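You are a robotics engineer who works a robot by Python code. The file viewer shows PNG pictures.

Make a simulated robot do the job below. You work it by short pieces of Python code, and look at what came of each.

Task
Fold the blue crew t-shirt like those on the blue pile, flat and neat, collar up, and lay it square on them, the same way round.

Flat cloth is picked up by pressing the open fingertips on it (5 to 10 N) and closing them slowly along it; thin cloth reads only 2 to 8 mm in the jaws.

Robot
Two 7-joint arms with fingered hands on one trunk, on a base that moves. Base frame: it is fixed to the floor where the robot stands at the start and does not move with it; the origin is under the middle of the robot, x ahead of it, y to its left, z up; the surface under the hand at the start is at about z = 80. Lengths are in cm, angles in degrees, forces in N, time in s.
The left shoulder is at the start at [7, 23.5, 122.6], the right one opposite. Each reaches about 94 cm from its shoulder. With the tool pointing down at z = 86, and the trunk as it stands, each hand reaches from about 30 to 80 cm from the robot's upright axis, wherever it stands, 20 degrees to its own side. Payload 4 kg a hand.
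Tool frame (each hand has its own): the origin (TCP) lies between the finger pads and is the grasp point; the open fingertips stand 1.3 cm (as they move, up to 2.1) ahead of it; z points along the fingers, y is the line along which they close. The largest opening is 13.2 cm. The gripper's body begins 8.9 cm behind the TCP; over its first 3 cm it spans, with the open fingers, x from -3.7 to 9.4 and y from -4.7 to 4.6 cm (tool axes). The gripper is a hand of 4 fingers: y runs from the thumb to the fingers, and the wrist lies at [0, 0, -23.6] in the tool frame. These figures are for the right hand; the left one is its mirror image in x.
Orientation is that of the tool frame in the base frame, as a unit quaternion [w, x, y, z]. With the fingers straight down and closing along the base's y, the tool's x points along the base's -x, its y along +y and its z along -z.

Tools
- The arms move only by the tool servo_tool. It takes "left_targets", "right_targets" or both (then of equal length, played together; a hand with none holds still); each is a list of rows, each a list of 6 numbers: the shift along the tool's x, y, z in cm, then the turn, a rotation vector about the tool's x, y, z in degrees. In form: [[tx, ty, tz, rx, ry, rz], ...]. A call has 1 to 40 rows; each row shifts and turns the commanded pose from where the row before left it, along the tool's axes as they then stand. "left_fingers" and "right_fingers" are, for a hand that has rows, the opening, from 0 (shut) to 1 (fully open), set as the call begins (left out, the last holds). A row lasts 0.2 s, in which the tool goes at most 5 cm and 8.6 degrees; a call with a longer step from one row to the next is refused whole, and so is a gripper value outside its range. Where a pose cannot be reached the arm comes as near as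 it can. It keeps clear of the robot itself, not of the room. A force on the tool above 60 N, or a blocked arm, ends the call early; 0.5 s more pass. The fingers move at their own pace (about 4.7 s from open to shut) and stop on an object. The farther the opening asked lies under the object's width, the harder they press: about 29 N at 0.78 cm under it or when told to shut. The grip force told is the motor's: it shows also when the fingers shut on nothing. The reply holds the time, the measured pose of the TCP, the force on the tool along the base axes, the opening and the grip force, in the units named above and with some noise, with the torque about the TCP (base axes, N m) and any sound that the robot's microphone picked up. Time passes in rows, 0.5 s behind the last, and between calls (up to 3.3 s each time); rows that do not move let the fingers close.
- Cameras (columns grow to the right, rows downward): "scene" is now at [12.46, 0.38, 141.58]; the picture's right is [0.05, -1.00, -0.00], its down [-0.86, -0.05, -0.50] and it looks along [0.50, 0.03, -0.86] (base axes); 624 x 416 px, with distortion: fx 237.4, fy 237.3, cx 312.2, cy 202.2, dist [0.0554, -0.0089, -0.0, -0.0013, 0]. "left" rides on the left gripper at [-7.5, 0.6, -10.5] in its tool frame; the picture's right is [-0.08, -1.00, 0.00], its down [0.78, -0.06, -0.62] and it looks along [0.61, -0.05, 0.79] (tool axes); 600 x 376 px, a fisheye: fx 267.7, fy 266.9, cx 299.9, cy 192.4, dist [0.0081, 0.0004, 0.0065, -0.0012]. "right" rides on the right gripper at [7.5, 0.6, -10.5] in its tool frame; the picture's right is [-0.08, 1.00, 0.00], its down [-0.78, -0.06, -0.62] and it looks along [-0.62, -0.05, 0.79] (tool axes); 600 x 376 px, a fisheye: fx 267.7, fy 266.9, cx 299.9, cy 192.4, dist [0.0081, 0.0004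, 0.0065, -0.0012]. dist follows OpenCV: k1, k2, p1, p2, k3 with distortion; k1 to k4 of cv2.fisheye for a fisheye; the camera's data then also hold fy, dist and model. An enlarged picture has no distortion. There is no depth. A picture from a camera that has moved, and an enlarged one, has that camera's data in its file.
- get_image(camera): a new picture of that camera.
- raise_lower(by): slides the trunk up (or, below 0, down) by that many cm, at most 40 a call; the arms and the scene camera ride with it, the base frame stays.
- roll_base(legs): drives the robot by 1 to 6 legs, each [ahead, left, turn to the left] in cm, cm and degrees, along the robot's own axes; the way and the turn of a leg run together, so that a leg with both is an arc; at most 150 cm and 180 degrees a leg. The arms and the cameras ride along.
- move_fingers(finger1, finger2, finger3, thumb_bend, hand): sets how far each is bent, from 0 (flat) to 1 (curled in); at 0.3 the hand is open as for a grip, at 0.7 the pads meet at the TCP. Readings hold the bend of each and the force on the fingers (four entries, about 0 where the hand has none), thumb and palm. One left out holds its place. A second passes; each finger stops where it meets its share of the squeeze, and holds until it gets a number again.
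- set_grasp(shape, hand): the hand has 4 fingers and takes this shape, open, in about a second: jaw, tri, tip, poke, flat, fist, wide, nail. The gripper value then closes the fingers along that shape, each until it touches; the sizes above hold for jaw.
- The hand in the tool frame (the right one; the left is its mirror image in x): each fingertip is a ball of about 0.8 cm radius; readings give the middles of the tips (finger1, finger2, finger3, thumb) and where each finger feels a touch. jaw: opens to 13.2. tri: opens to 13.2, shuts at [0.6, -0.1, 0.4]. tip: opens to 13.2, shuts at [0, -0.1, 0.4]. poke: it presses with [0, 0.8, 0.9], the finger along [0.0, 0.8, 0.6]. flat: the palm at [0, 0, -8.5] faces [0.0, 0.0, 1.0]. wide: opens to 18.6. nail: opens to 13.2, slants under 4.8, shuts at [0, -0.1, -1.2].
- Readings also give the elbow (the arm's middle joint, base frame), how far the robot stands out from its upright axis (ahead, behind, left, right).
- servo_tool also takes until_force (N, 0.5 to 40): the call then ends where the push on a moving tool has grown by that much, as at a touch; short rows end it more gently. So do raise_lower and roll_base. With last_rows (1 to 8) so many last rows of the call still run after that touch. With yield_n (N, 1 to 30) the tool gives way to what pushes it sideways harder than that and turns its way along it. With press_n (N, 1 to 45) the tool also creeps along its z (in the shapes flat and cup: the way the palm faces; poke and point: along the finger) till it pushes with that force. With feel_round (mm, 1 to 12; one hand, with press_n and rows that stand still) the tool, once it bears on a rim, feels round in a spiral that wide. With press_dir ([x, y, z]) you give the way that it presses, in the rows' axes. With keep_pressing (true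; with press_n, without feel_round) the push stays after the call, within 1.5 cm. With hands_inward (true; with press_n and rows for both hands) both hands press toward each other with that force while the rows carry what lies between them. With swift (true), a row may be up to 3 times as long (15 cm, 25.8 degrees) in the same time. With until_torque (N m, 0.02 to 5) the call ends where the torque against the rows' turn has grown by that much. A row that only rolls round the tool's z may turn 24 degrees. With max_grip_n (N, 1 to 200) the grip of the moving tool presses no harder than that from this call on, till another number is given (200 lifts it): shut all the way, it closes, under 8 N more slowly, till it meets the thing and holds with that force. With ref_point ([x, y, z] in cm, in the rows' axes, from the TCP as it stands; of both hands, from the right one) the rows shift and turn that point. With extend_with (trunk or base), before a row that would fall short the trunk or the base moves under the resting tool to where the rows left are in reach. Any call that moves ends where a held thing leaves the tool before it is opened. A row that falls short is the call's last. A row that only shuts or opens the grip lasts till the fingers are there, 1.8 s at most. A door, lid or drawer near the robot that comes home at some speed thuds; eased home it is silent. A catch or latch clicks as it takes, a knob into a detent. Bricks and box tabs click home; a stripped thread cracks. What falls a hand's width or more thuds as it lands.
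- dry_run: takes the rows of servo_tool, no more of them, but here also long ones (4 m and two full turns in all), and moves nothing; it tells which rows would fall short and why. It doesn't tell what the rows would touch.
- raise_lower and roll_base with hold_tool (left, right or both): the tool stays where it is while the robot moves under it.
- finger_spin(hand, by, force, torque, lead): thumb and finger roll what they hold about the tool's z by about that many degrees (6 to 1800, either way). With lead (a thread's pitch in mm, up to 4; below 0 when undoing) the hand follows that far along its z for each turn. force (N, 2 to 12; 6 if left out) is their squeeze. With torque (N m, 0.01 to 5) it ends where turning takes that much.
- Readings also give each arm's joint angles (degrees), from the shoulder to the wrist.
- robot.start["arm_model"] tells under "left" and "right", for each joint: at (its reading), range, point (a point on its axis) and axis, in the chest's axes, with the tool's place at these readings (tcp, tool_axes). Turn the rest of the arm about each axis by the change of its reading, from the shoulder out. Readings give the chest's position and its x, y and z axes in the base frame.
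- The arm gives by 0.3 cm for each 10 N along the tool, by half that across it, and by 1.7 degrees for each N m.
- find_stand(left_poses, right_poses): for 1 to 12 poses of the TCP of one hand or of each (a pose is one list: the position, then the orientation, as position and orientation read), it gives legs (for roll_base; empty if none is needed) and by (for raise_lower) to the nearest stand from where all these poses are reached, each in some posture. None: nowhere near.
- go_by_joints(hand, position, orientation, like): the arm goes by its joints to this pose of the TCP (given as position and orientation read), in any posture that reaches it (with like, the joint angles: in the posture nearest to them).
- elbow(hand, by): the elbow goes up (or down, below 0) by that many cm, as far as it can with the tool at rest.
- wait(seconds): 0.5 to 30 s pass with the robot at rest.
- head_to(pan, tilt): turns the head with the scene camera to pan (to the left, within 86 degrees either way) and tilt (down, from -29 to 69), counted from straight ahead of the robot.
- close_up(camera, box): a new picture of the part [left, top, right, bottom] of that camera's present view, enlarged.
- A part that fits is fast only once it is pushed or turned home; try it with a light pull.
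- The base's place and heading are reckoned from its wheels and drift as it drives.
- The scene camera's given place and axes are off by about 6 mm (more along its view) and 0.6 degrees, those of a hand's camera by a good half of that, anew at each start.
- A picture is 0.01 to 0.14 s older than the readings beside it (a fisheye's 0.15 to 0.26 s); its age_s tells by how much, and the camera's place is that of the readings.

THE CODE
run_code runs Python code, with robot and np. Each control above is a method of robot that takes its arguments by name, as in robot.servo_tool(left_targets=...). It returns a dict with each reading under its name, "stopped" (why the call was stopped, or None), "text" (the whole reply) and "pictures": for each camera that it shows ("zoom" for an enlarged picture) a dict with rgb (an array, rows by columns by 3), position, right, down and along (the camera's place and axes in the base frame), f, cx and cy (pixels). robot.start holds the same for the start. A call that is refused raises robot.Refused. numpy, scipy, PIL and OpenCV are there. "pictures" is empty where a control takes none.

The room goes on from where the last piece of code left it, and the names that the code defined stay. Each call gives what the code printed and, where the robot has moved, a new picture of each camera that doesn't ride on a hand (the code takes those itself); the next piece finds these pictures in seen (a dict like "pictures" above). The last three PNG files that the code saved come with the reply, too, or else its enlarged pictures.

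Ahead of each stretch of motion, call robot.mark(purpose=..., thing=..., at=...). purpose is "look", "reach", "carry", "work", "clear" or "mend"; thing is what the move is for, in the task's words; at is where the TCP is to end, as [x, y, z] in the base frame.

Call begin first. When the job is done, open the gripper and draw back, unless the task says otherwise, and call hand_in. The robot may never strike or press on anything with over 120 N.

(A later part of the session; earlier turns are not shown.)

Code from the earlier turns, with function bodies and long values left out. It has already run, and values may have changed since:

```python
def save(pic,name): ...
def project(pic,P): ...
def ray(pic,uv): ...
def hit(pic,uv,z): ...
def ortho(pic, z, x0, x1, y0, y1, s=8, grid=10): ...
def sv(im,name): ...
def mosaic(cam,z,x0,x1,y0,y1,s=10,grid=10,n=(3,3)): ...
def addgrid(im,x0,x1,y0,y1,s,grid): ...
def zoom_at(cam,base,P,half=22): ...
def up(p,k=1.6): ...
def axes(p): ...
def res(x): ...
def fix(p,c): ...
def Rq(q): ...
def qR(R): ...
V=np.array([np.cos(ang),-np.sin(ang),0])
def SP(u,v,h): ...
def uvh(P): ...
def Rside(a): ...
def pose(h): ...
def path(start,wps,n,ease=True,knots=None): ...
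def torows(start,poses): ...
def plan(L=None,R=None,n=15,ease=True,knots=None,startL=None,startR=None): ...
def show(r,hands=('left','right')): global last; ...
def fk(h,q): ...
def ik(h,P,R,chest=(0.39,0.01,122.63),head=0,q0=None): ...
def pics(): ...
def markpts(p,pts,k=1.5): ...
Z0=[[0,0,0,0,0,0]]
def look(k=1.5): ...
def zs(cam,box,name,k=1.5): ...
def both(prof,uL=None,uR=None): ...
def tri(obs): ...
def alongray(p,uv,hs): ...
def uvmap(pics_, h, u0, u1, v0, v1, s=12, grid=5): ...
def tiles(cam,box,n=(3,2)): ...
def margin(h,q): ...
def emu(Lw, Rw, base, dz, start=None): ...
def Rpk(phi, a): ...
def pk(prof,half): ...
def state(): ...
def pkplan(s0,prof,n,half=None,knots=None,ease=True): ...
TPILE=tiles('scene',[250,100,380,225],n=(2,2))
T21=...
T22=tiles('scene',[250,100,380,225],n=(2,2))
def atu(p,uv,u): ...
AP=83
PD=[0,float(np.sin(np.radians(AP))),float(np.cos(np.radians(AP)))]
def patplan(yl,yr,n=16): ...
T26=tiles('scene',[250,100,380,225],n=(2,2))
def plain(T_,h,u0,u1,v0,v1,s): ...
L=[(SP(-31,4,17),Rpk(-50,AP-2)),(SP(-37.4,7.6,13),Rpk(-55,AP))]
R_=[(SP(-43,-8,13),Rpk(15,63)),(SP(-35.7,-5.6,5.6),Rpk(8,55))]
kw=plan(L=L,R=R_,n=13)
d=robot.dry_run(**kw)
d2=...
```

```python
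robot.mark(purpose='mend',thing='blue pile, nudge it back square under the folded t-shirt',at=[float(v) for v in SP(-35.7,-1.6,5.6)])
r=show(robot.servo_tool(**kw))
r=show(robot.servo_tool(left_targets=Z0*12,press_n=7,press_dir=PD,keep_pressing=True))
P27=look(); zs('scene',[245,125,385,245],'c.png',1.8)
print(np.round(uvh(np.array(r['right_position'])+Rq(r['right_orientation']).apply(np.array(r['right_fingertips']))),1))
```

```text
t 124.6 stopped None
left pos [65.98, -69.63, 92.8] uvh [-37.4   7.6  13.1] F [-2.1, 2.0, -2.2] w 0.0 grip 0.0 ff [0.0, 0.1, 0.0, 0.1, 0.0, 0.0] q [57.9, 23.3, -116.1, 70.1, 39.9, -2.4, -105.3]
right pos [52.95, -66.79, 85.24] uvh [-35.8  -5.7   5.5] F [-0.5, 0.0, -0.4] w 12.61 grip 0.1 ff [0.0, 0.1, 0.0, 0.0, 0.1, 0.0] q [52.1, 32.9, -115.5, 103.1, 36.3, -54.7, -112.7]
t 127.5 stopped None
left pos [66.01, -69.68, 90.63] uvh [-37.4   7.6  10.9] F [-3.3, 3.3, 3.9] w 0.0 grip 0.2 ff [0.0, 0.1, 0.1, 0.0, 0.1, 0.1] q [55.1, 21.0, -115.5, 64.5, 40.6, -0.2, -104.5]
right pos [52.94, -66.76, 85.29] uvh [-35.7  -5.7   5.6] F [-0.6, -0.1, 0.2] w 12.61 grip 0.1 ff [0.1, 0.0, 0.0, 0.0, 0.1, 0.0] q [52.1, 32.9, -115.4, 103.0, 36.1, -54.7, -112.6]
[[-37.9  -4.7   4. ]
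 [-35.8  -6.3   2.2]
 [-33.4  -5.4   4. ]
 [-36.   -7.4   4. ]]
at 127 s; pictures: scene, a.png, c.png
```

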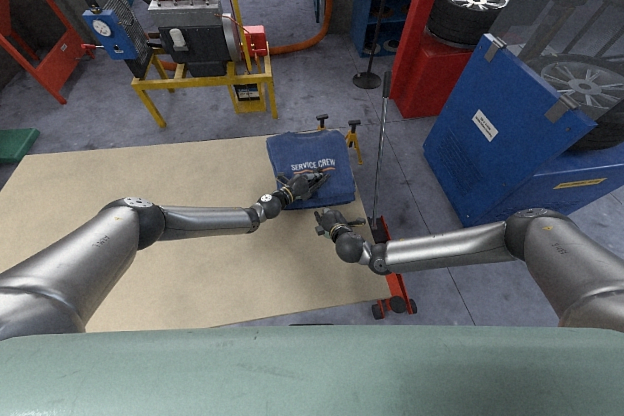

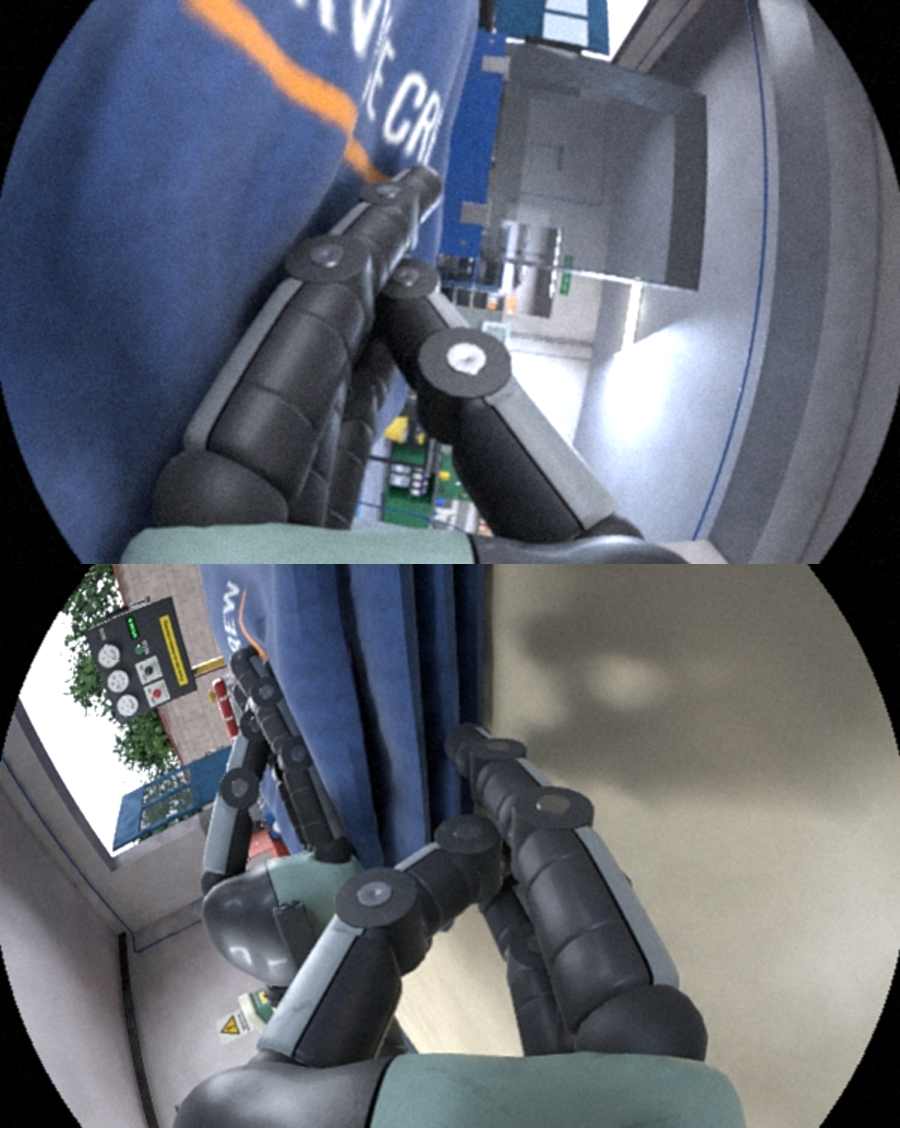

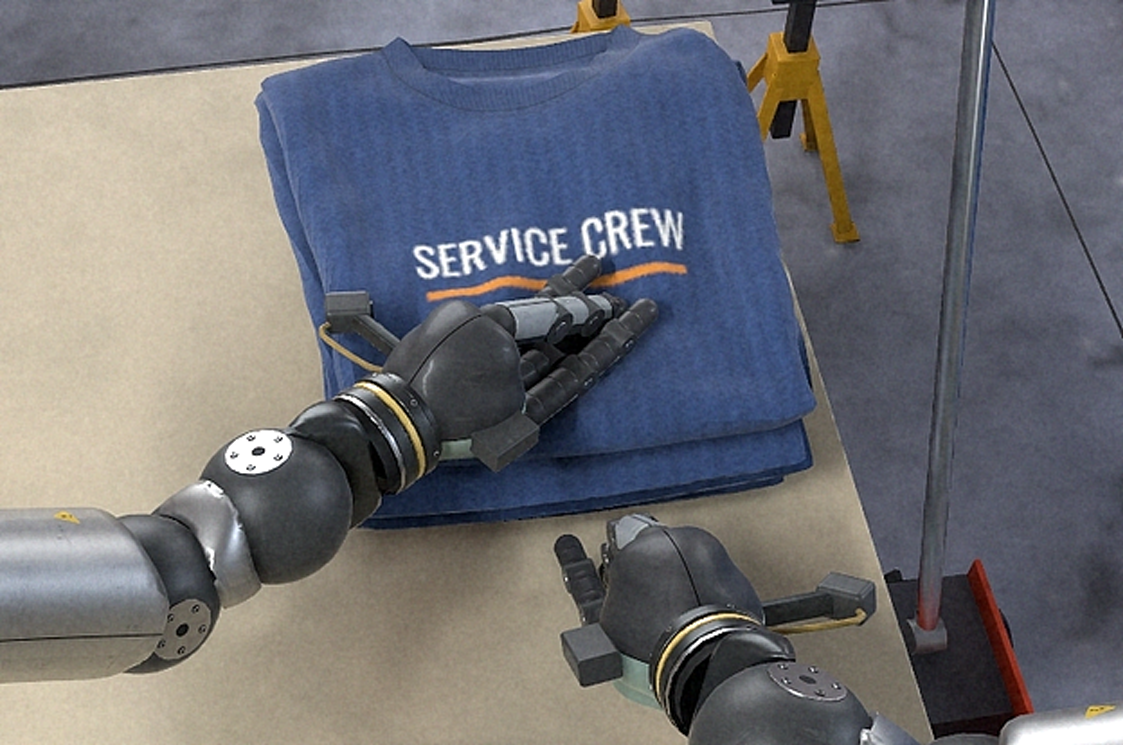

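```python
kw=plan(R=[(SP(-34.8,-4.3,5.7),Rpk(-1,55)),(SP(-34.8,-2.6,5.7),Rpk(-1,55))],n=9,knots=np.array([0,.4,1.]),ease=False)
r=show(robot.servo_tool(**kw))
P28=look(); zs('scene',[245,125,385,245],'c.png',1.8)
T28=tiles('scene',[250,100,380,225],n=(2,2))
sv(np.vstack([plain(T_,4.8,-52,-16,-5,4,30) for T_ in (TPILE,T26,T28)]),'b.png')
```

```text
t 130.0 stopped None
left pos [66.35, -69.73, 90.36] uvh [-37.5   7.9  10.7] F [3.5, 1.2, 7.2] w 0.0 grip 0.1 ff [0.0, 0.0, 0.0, 0.0, 0.0, 0.1] q [54.1, 19.9, -115.1, 61.8, 41.5, 1.4, -104.4]
right pos [55.64, -65.9, 85.37] uvh [-34.6  -3.1   5.7] F [-9.0, 2.1, 0.2] w 0.0 grip 0.1 ff [2.5, 0.0, 5.7, 0.0, 0.0, 0.0] q [49.5, 26.8, -109.4, 97.5, 35.0, -63.2, -109.9]
at 132 s; pictures: scene, a.png, c.png, b.png
```

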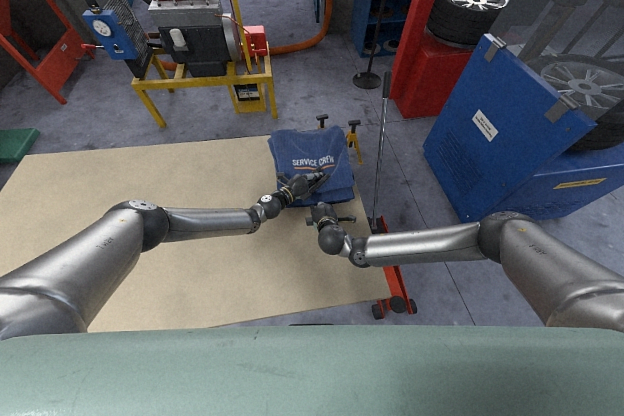

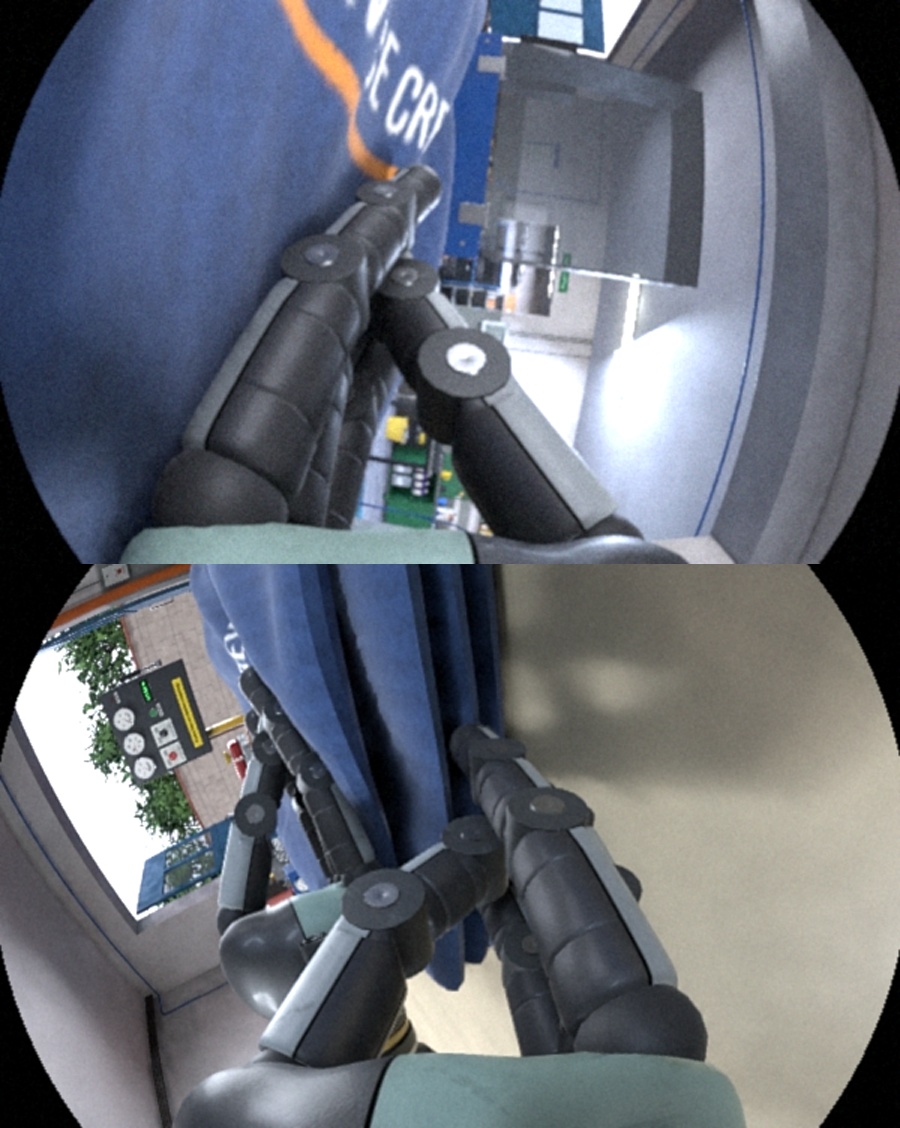

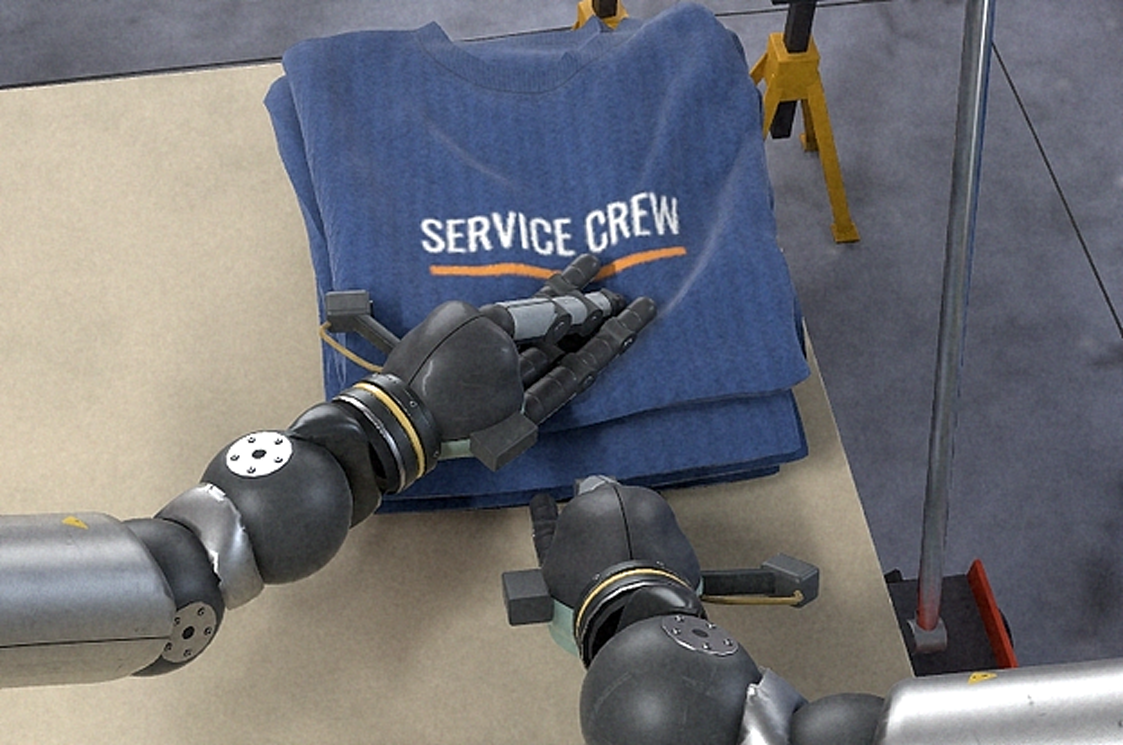

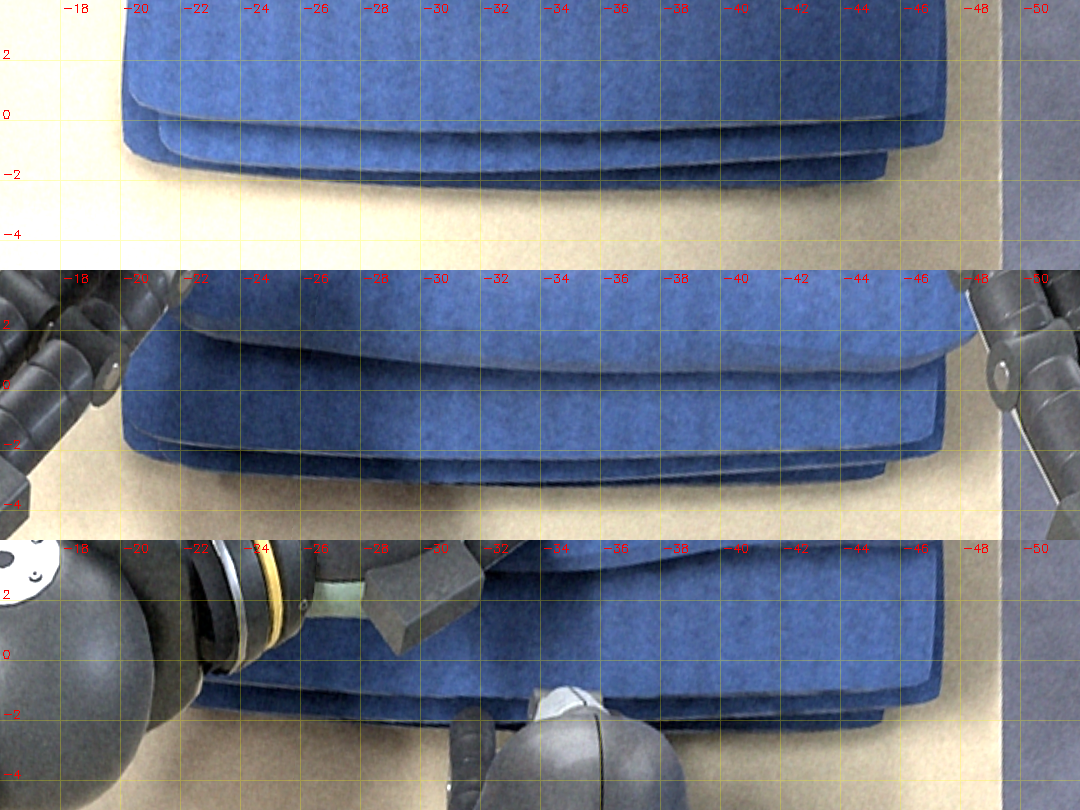

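```python
T29=tiles('scene',[250,100,380,225],n=(2,2))
sv(np.hstack([uvmap(T26,7,-55,-12,-6,44,s=12),uvmap(T28,7,-55,-12,-6,44,s=12),uvmap(T29,7,-55,-12,-6,44,s=12)]),'b.png')
zs('right',[120,0,380,290],'a.png',1.7); zs('left',[60,0,340,260],'c.png',1.5);
```

```text
at 137 s; pictures: b.png, a.png, c.png
```

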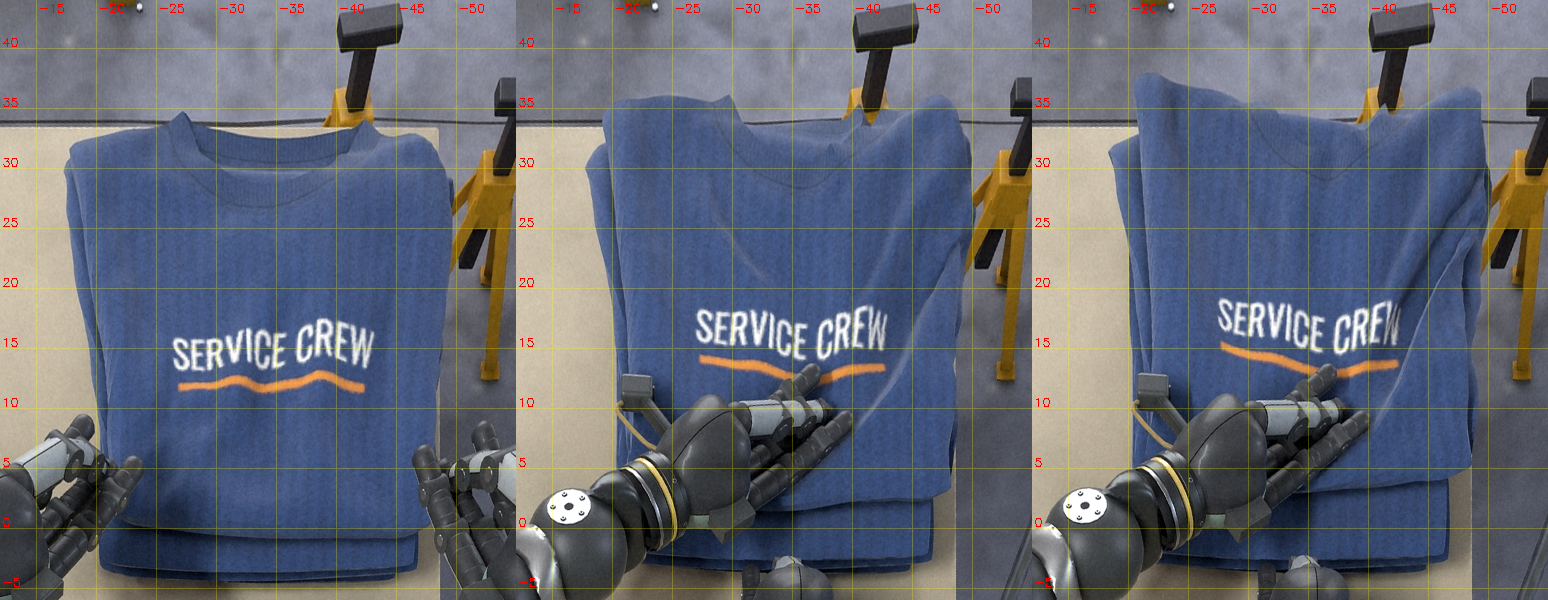

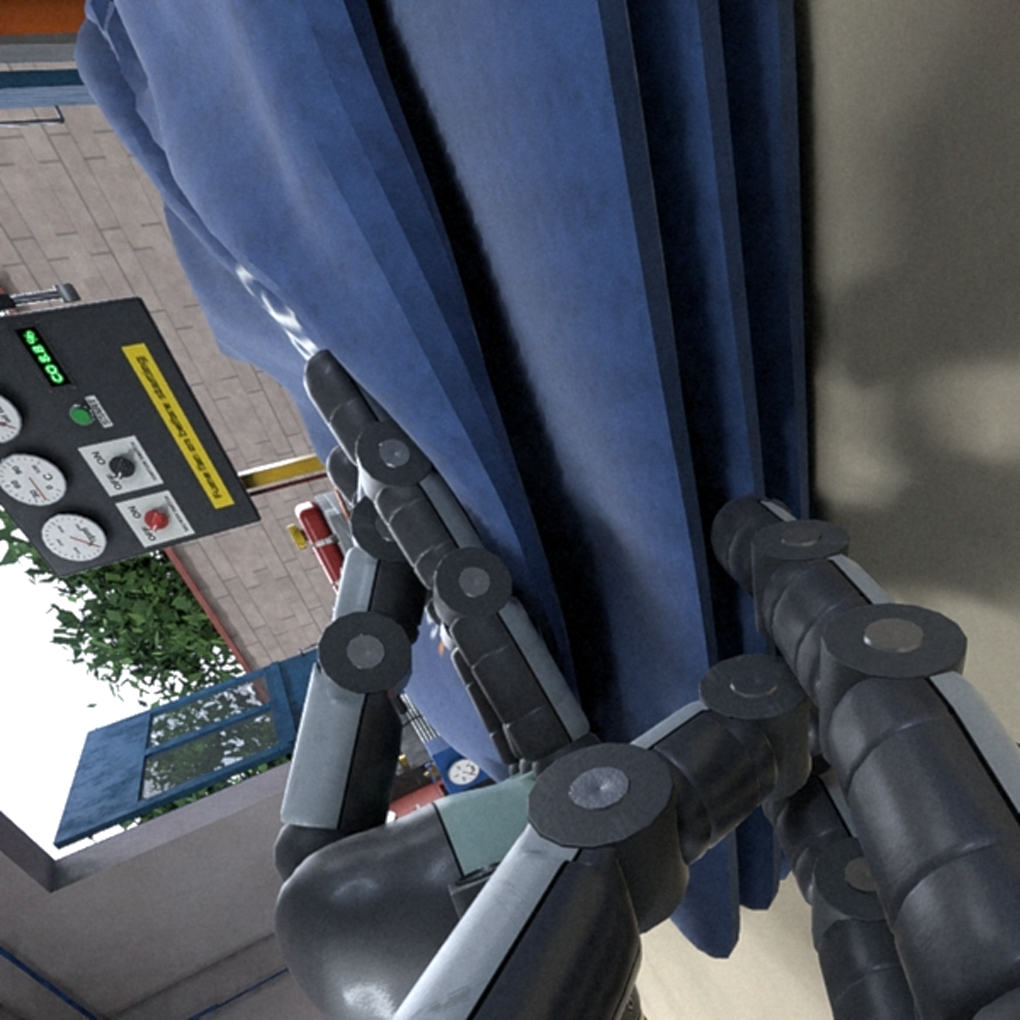

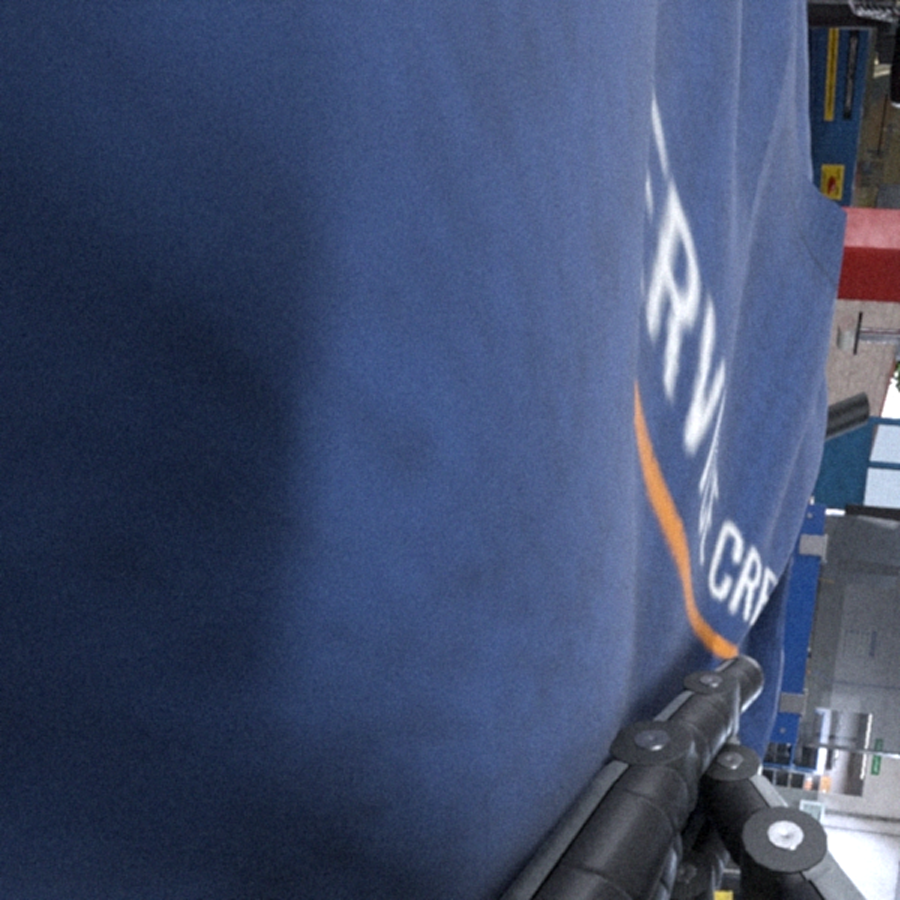

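```python
kw=plan(R=[(SP(-34.8,-6.5,6.0),Rpk(-1,55))],n=2,ease=False)
r=show(robot.servo_tool(**kw))
kw=plan(L=[(SP(-37.4,7.6,15),Rpk(-55,AP)),(SP(-24,-3,19),Rpk(-40,72))],R=[(SP(-38,-9,10),Rpk(0,55)),(SP(-45,-8,17),Rpk(5,52))],n=10)
d=robot.dry_run(**kw); print(d['text'][:150])
if 'short' in d['text']: kw=plan(L=[(SP(-37.4,7.6,17),Rpk(-55,AP))],n=4)
r=show(robot.servo_tool(**kw))
P30=look(); zs('scene',[245,105,385,225],'c.png',1.8)
T30=tiles('scene',[250,100,380,225],n=(2,2))
sv(np.hstack([uvmap(TPILE,4.8,-55,-12,-6,44,s=14),uvmap(T30,7,-55,-12,-6,44,s=14)]),'b.png')
```

```text
t 142.1 stopped None
left pos [66.32, -69.73, 90.29] uvh [-37.5   7.9  10.6] F [2.6, 1.6, 6.7] w 0.0 grip 0.0 ff [0.0, 0.0, 0.0, 0.1, 0.1, 0.0] q [54.1, 20.1, -115.1, 62.1, 41.5, 1.2, -104.6]
right pos [52.74, -66.03, 85.75] uvh [-35.  -6.   6.] F [-0.1, 0.2, -0.3] w 0.0 grip 0.1 ff [0.1, 0.0, 0.1, 0.0, 0.0, 0.1] q [52.6, 25.8, -119.3, 100.9, 48.8, -66.7, -115.3]
every row is in reach
left fingertips at the last pose, as now bent (base frame): [[58.8, -54.4, 97.0], [56.9, -55.8, 95.4], [55.6, -57.7, 96.9], [56.
t 144.6 stopped None
left pos [56.5, -55.26, 98.37] uvh [-23.9  -3.2  18.7] F [-1.1, 1.9, -2.1] w 0.0 grip 0.1 ff [0.0, 0.1, 0.0, 0.0, 0.0, 0.0] q [62.7, 50.1, -120.9, 117.9, 42.3, -31.5, -123.6]
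right pos [49.73, -75.81, 96.62] uvh [-45.   -8.1  16.9] F [-0.2, 0.2, -0.5] w 0.0 grip 0.0 ff [0.1, 0.1, 0.0, 0.0, 0.0, 0.0] q [62.3, 55.5, -108.5, 127.2, 13.0, -60.3, -99.9]
at 145 s; pictures: scene, a.png, c.png, b.png
```

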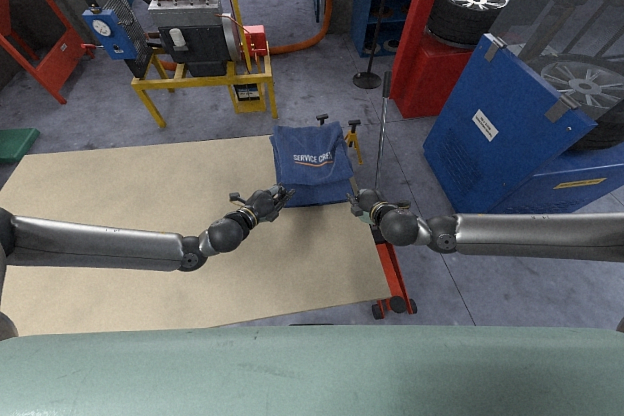

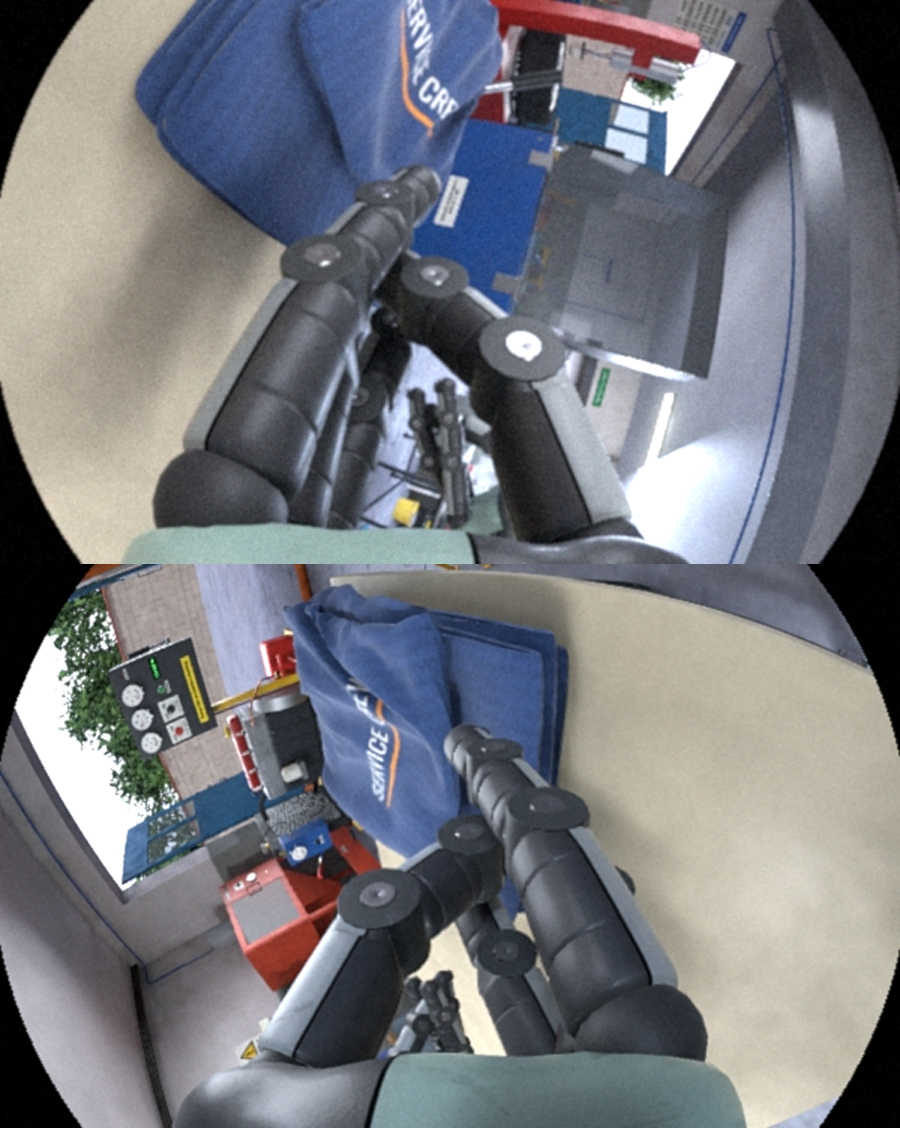

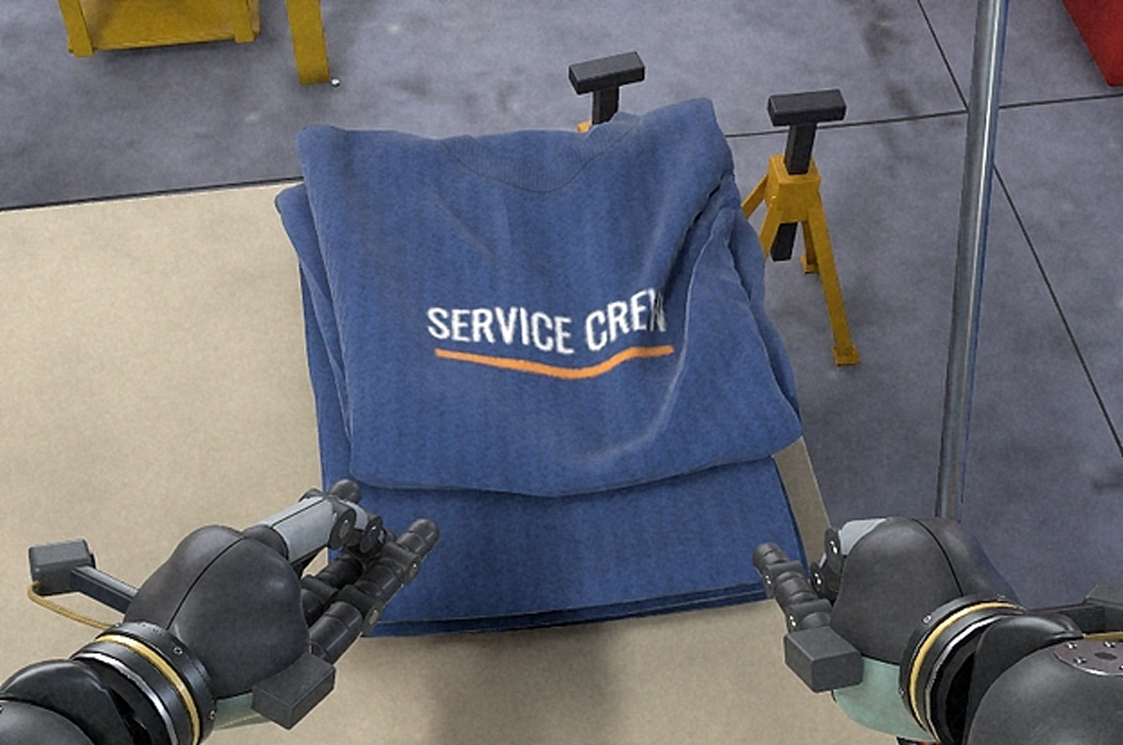

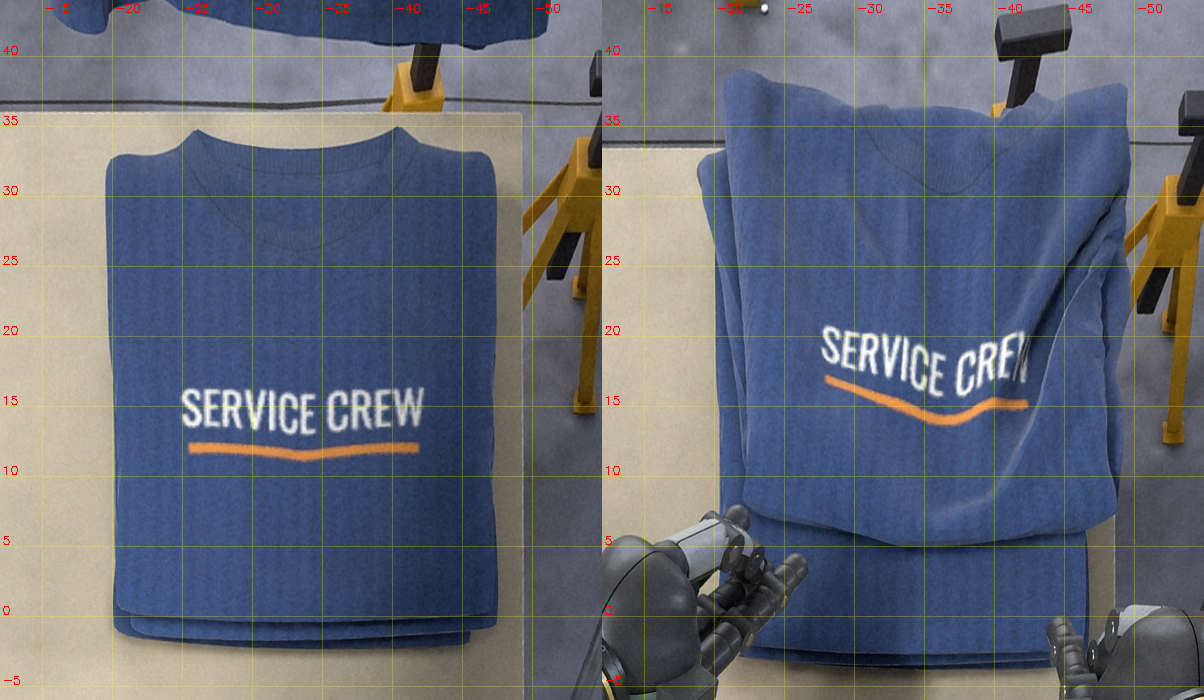

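```python
za=zs('right',[175,5,390,240],'a.png',1.8); zb=zs('left',[80,0,350,200],'b.png',1.7); zc=zs('scene',[262,115,362,200],'c.png',1.9)
T31=tiles('scene',[250,100,380,225],n=(2,2))
print(np.abs(uvmap(T31,7,-55,-12,-6,44,s=5,grid=0).astype(float)-uvmap(T30,7,-55,-12,-6,44,s=5,grid=0)).mean())
```

```text
2.9795038759689922
at 145 s; pictures: a.png, b.png, c.png
```

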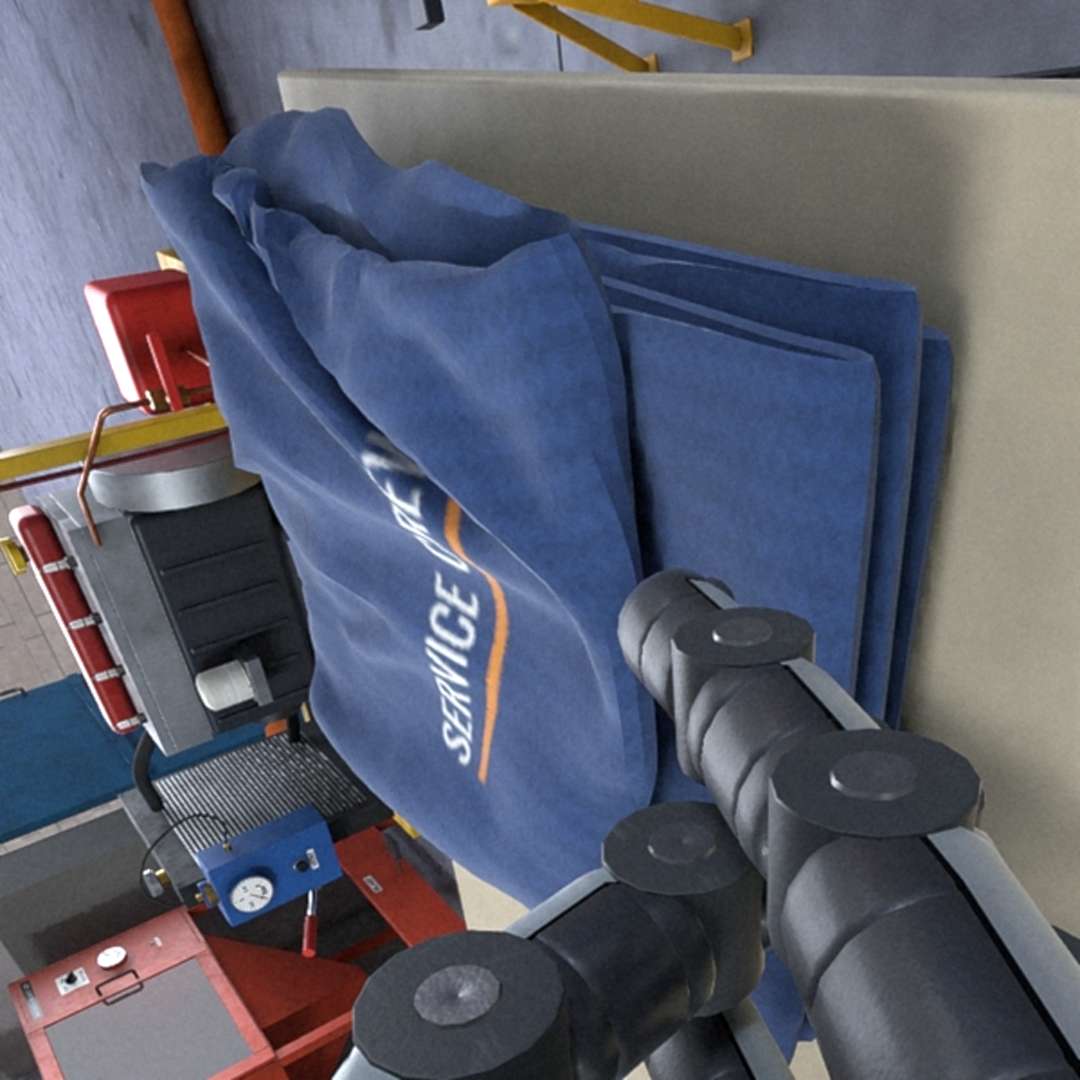

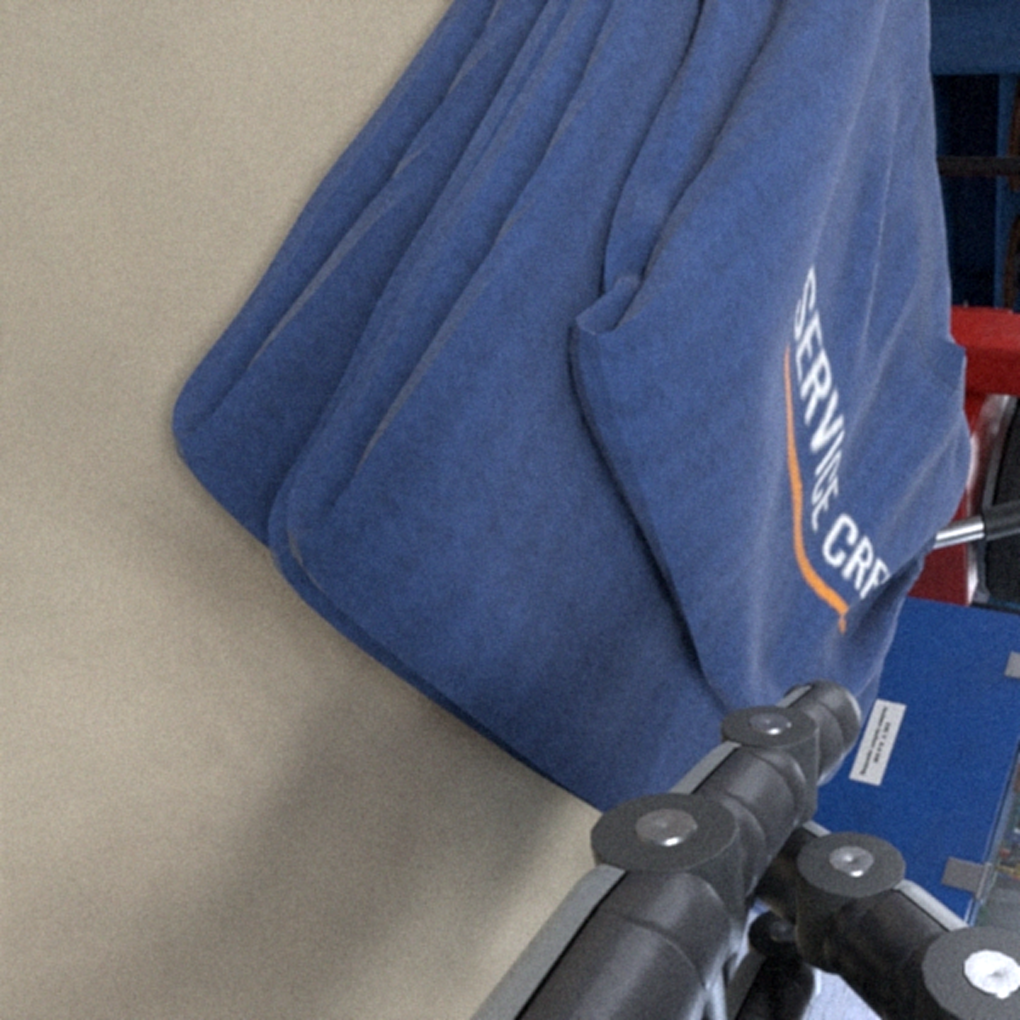

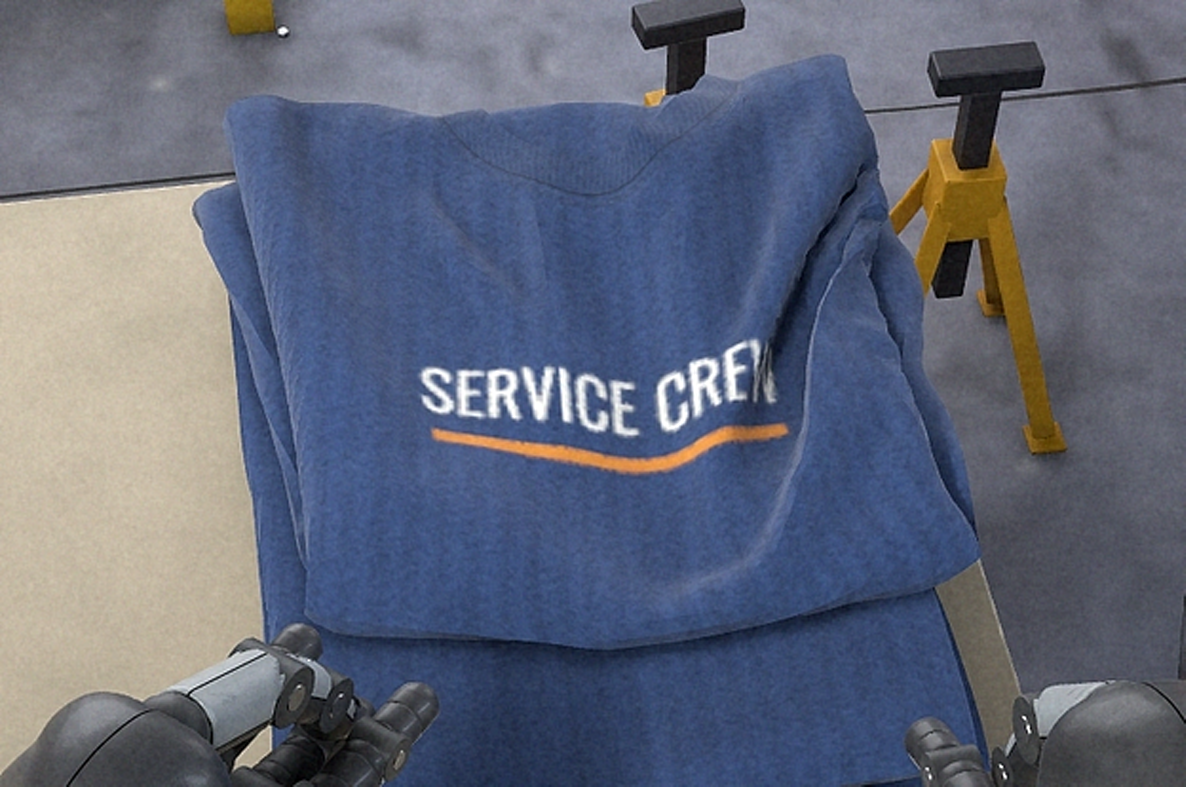

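```python
L=[(SP(-26,3,17),Rpk(-18,35)),(SP(-27.3,8.4,12),Rpk(0,7))]
R_=[(SP(-45,1,17),Rpk(2,28)),(SP(-44.8,8.2,12),Rpk(0,7))]
kwA=plan(L=L,R=R_,n=16)
d=robot.dry_run(**kwA); print(d['text'][:400])
w=pk([(-36,8.3,12,0,7),(-36,8.3,7.5,0,7),(-36,14,18,0,15),(-36,22,30,0,30),(-35,22,42,0,35),(-30,5,43,-10,20)],8.75)
print(emu(L+w['L'],R_+w['R'],(0,0,0),0))
```

```text
every row is in reach
left fingertips at the last pose, as now bent (base frame): [[67.2, -57.4, 90.2], [65.1, -59.5, 89.7], [66.7, -61.9, 90.1], [66.1, -59.6, 91.6]]
right fingertips at the last pose, as now bent (base frame): [[65.0, -79.3, 90.1], [63.0, -76.8, 89.8], [66.0, -74.7, 90.3], [63.4, -76.8, 91.8]]
every row is in reach
at 145 s; pictures: scene
```

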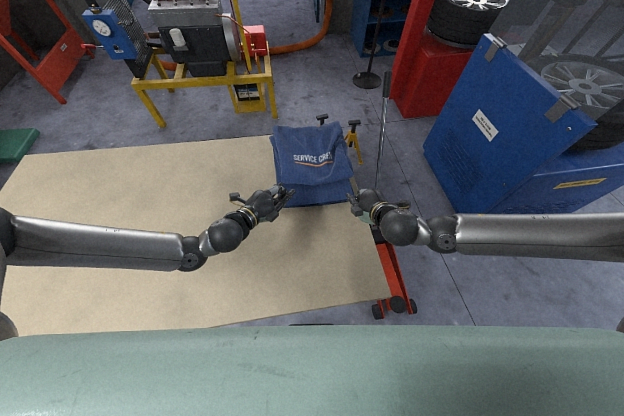

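```python
robot.mark(purpose='mend',thing='blue crew t-shirt, take it off the pile to fold it anew',at=[float(v) for v in SP(-44.8,8.2,7.8)])
robot.set_grasp(shape='jaw',hand='left'); r=show(robot.set_grasp(shape='jaw',hand='right'),())
kwA=plan(L=L,R=R_,n=16)
r=show(robot.servo_tool(left_fingers=0.52,right_fingers=0.52,**kwA))
P32=look()
sv(np.hstack([uvmap([P32['left']],6.5,-56,-14,-6,44,s=13),uvmap([P32['right']],6.5,-56,-14,-6,44,s=13)]),'b.png')
```

```text
t 146.4 stopped None
t 150.9 stopped None
left pos [67.71, -59.64, 91.6] uvh [-27.3   8.4  11.9] F [-0.3, 0.1, -0.1] w 6.86 grip 0.0 ff [0.0, 0.0, 0.0, 0.0, 0.0, 0.1] q [75.7, 5.2, -85.1, 46.7, -77.3, -17.9, -43.0]
right pos [66.09, -76.98, 91.56] uvh [-44.7   8.3  11.9] F [-0.2, 0.1, 0.1] w 6.89 grip 0.0 ff [0.0, 0.1, 0.0, 0.1, 0.0, 0.0] q [77.1, 9.3, -87.3, 43.1, -74.4, -12.1, -67.0]
at 151 s; pictures: scene, a.png, b.png
```

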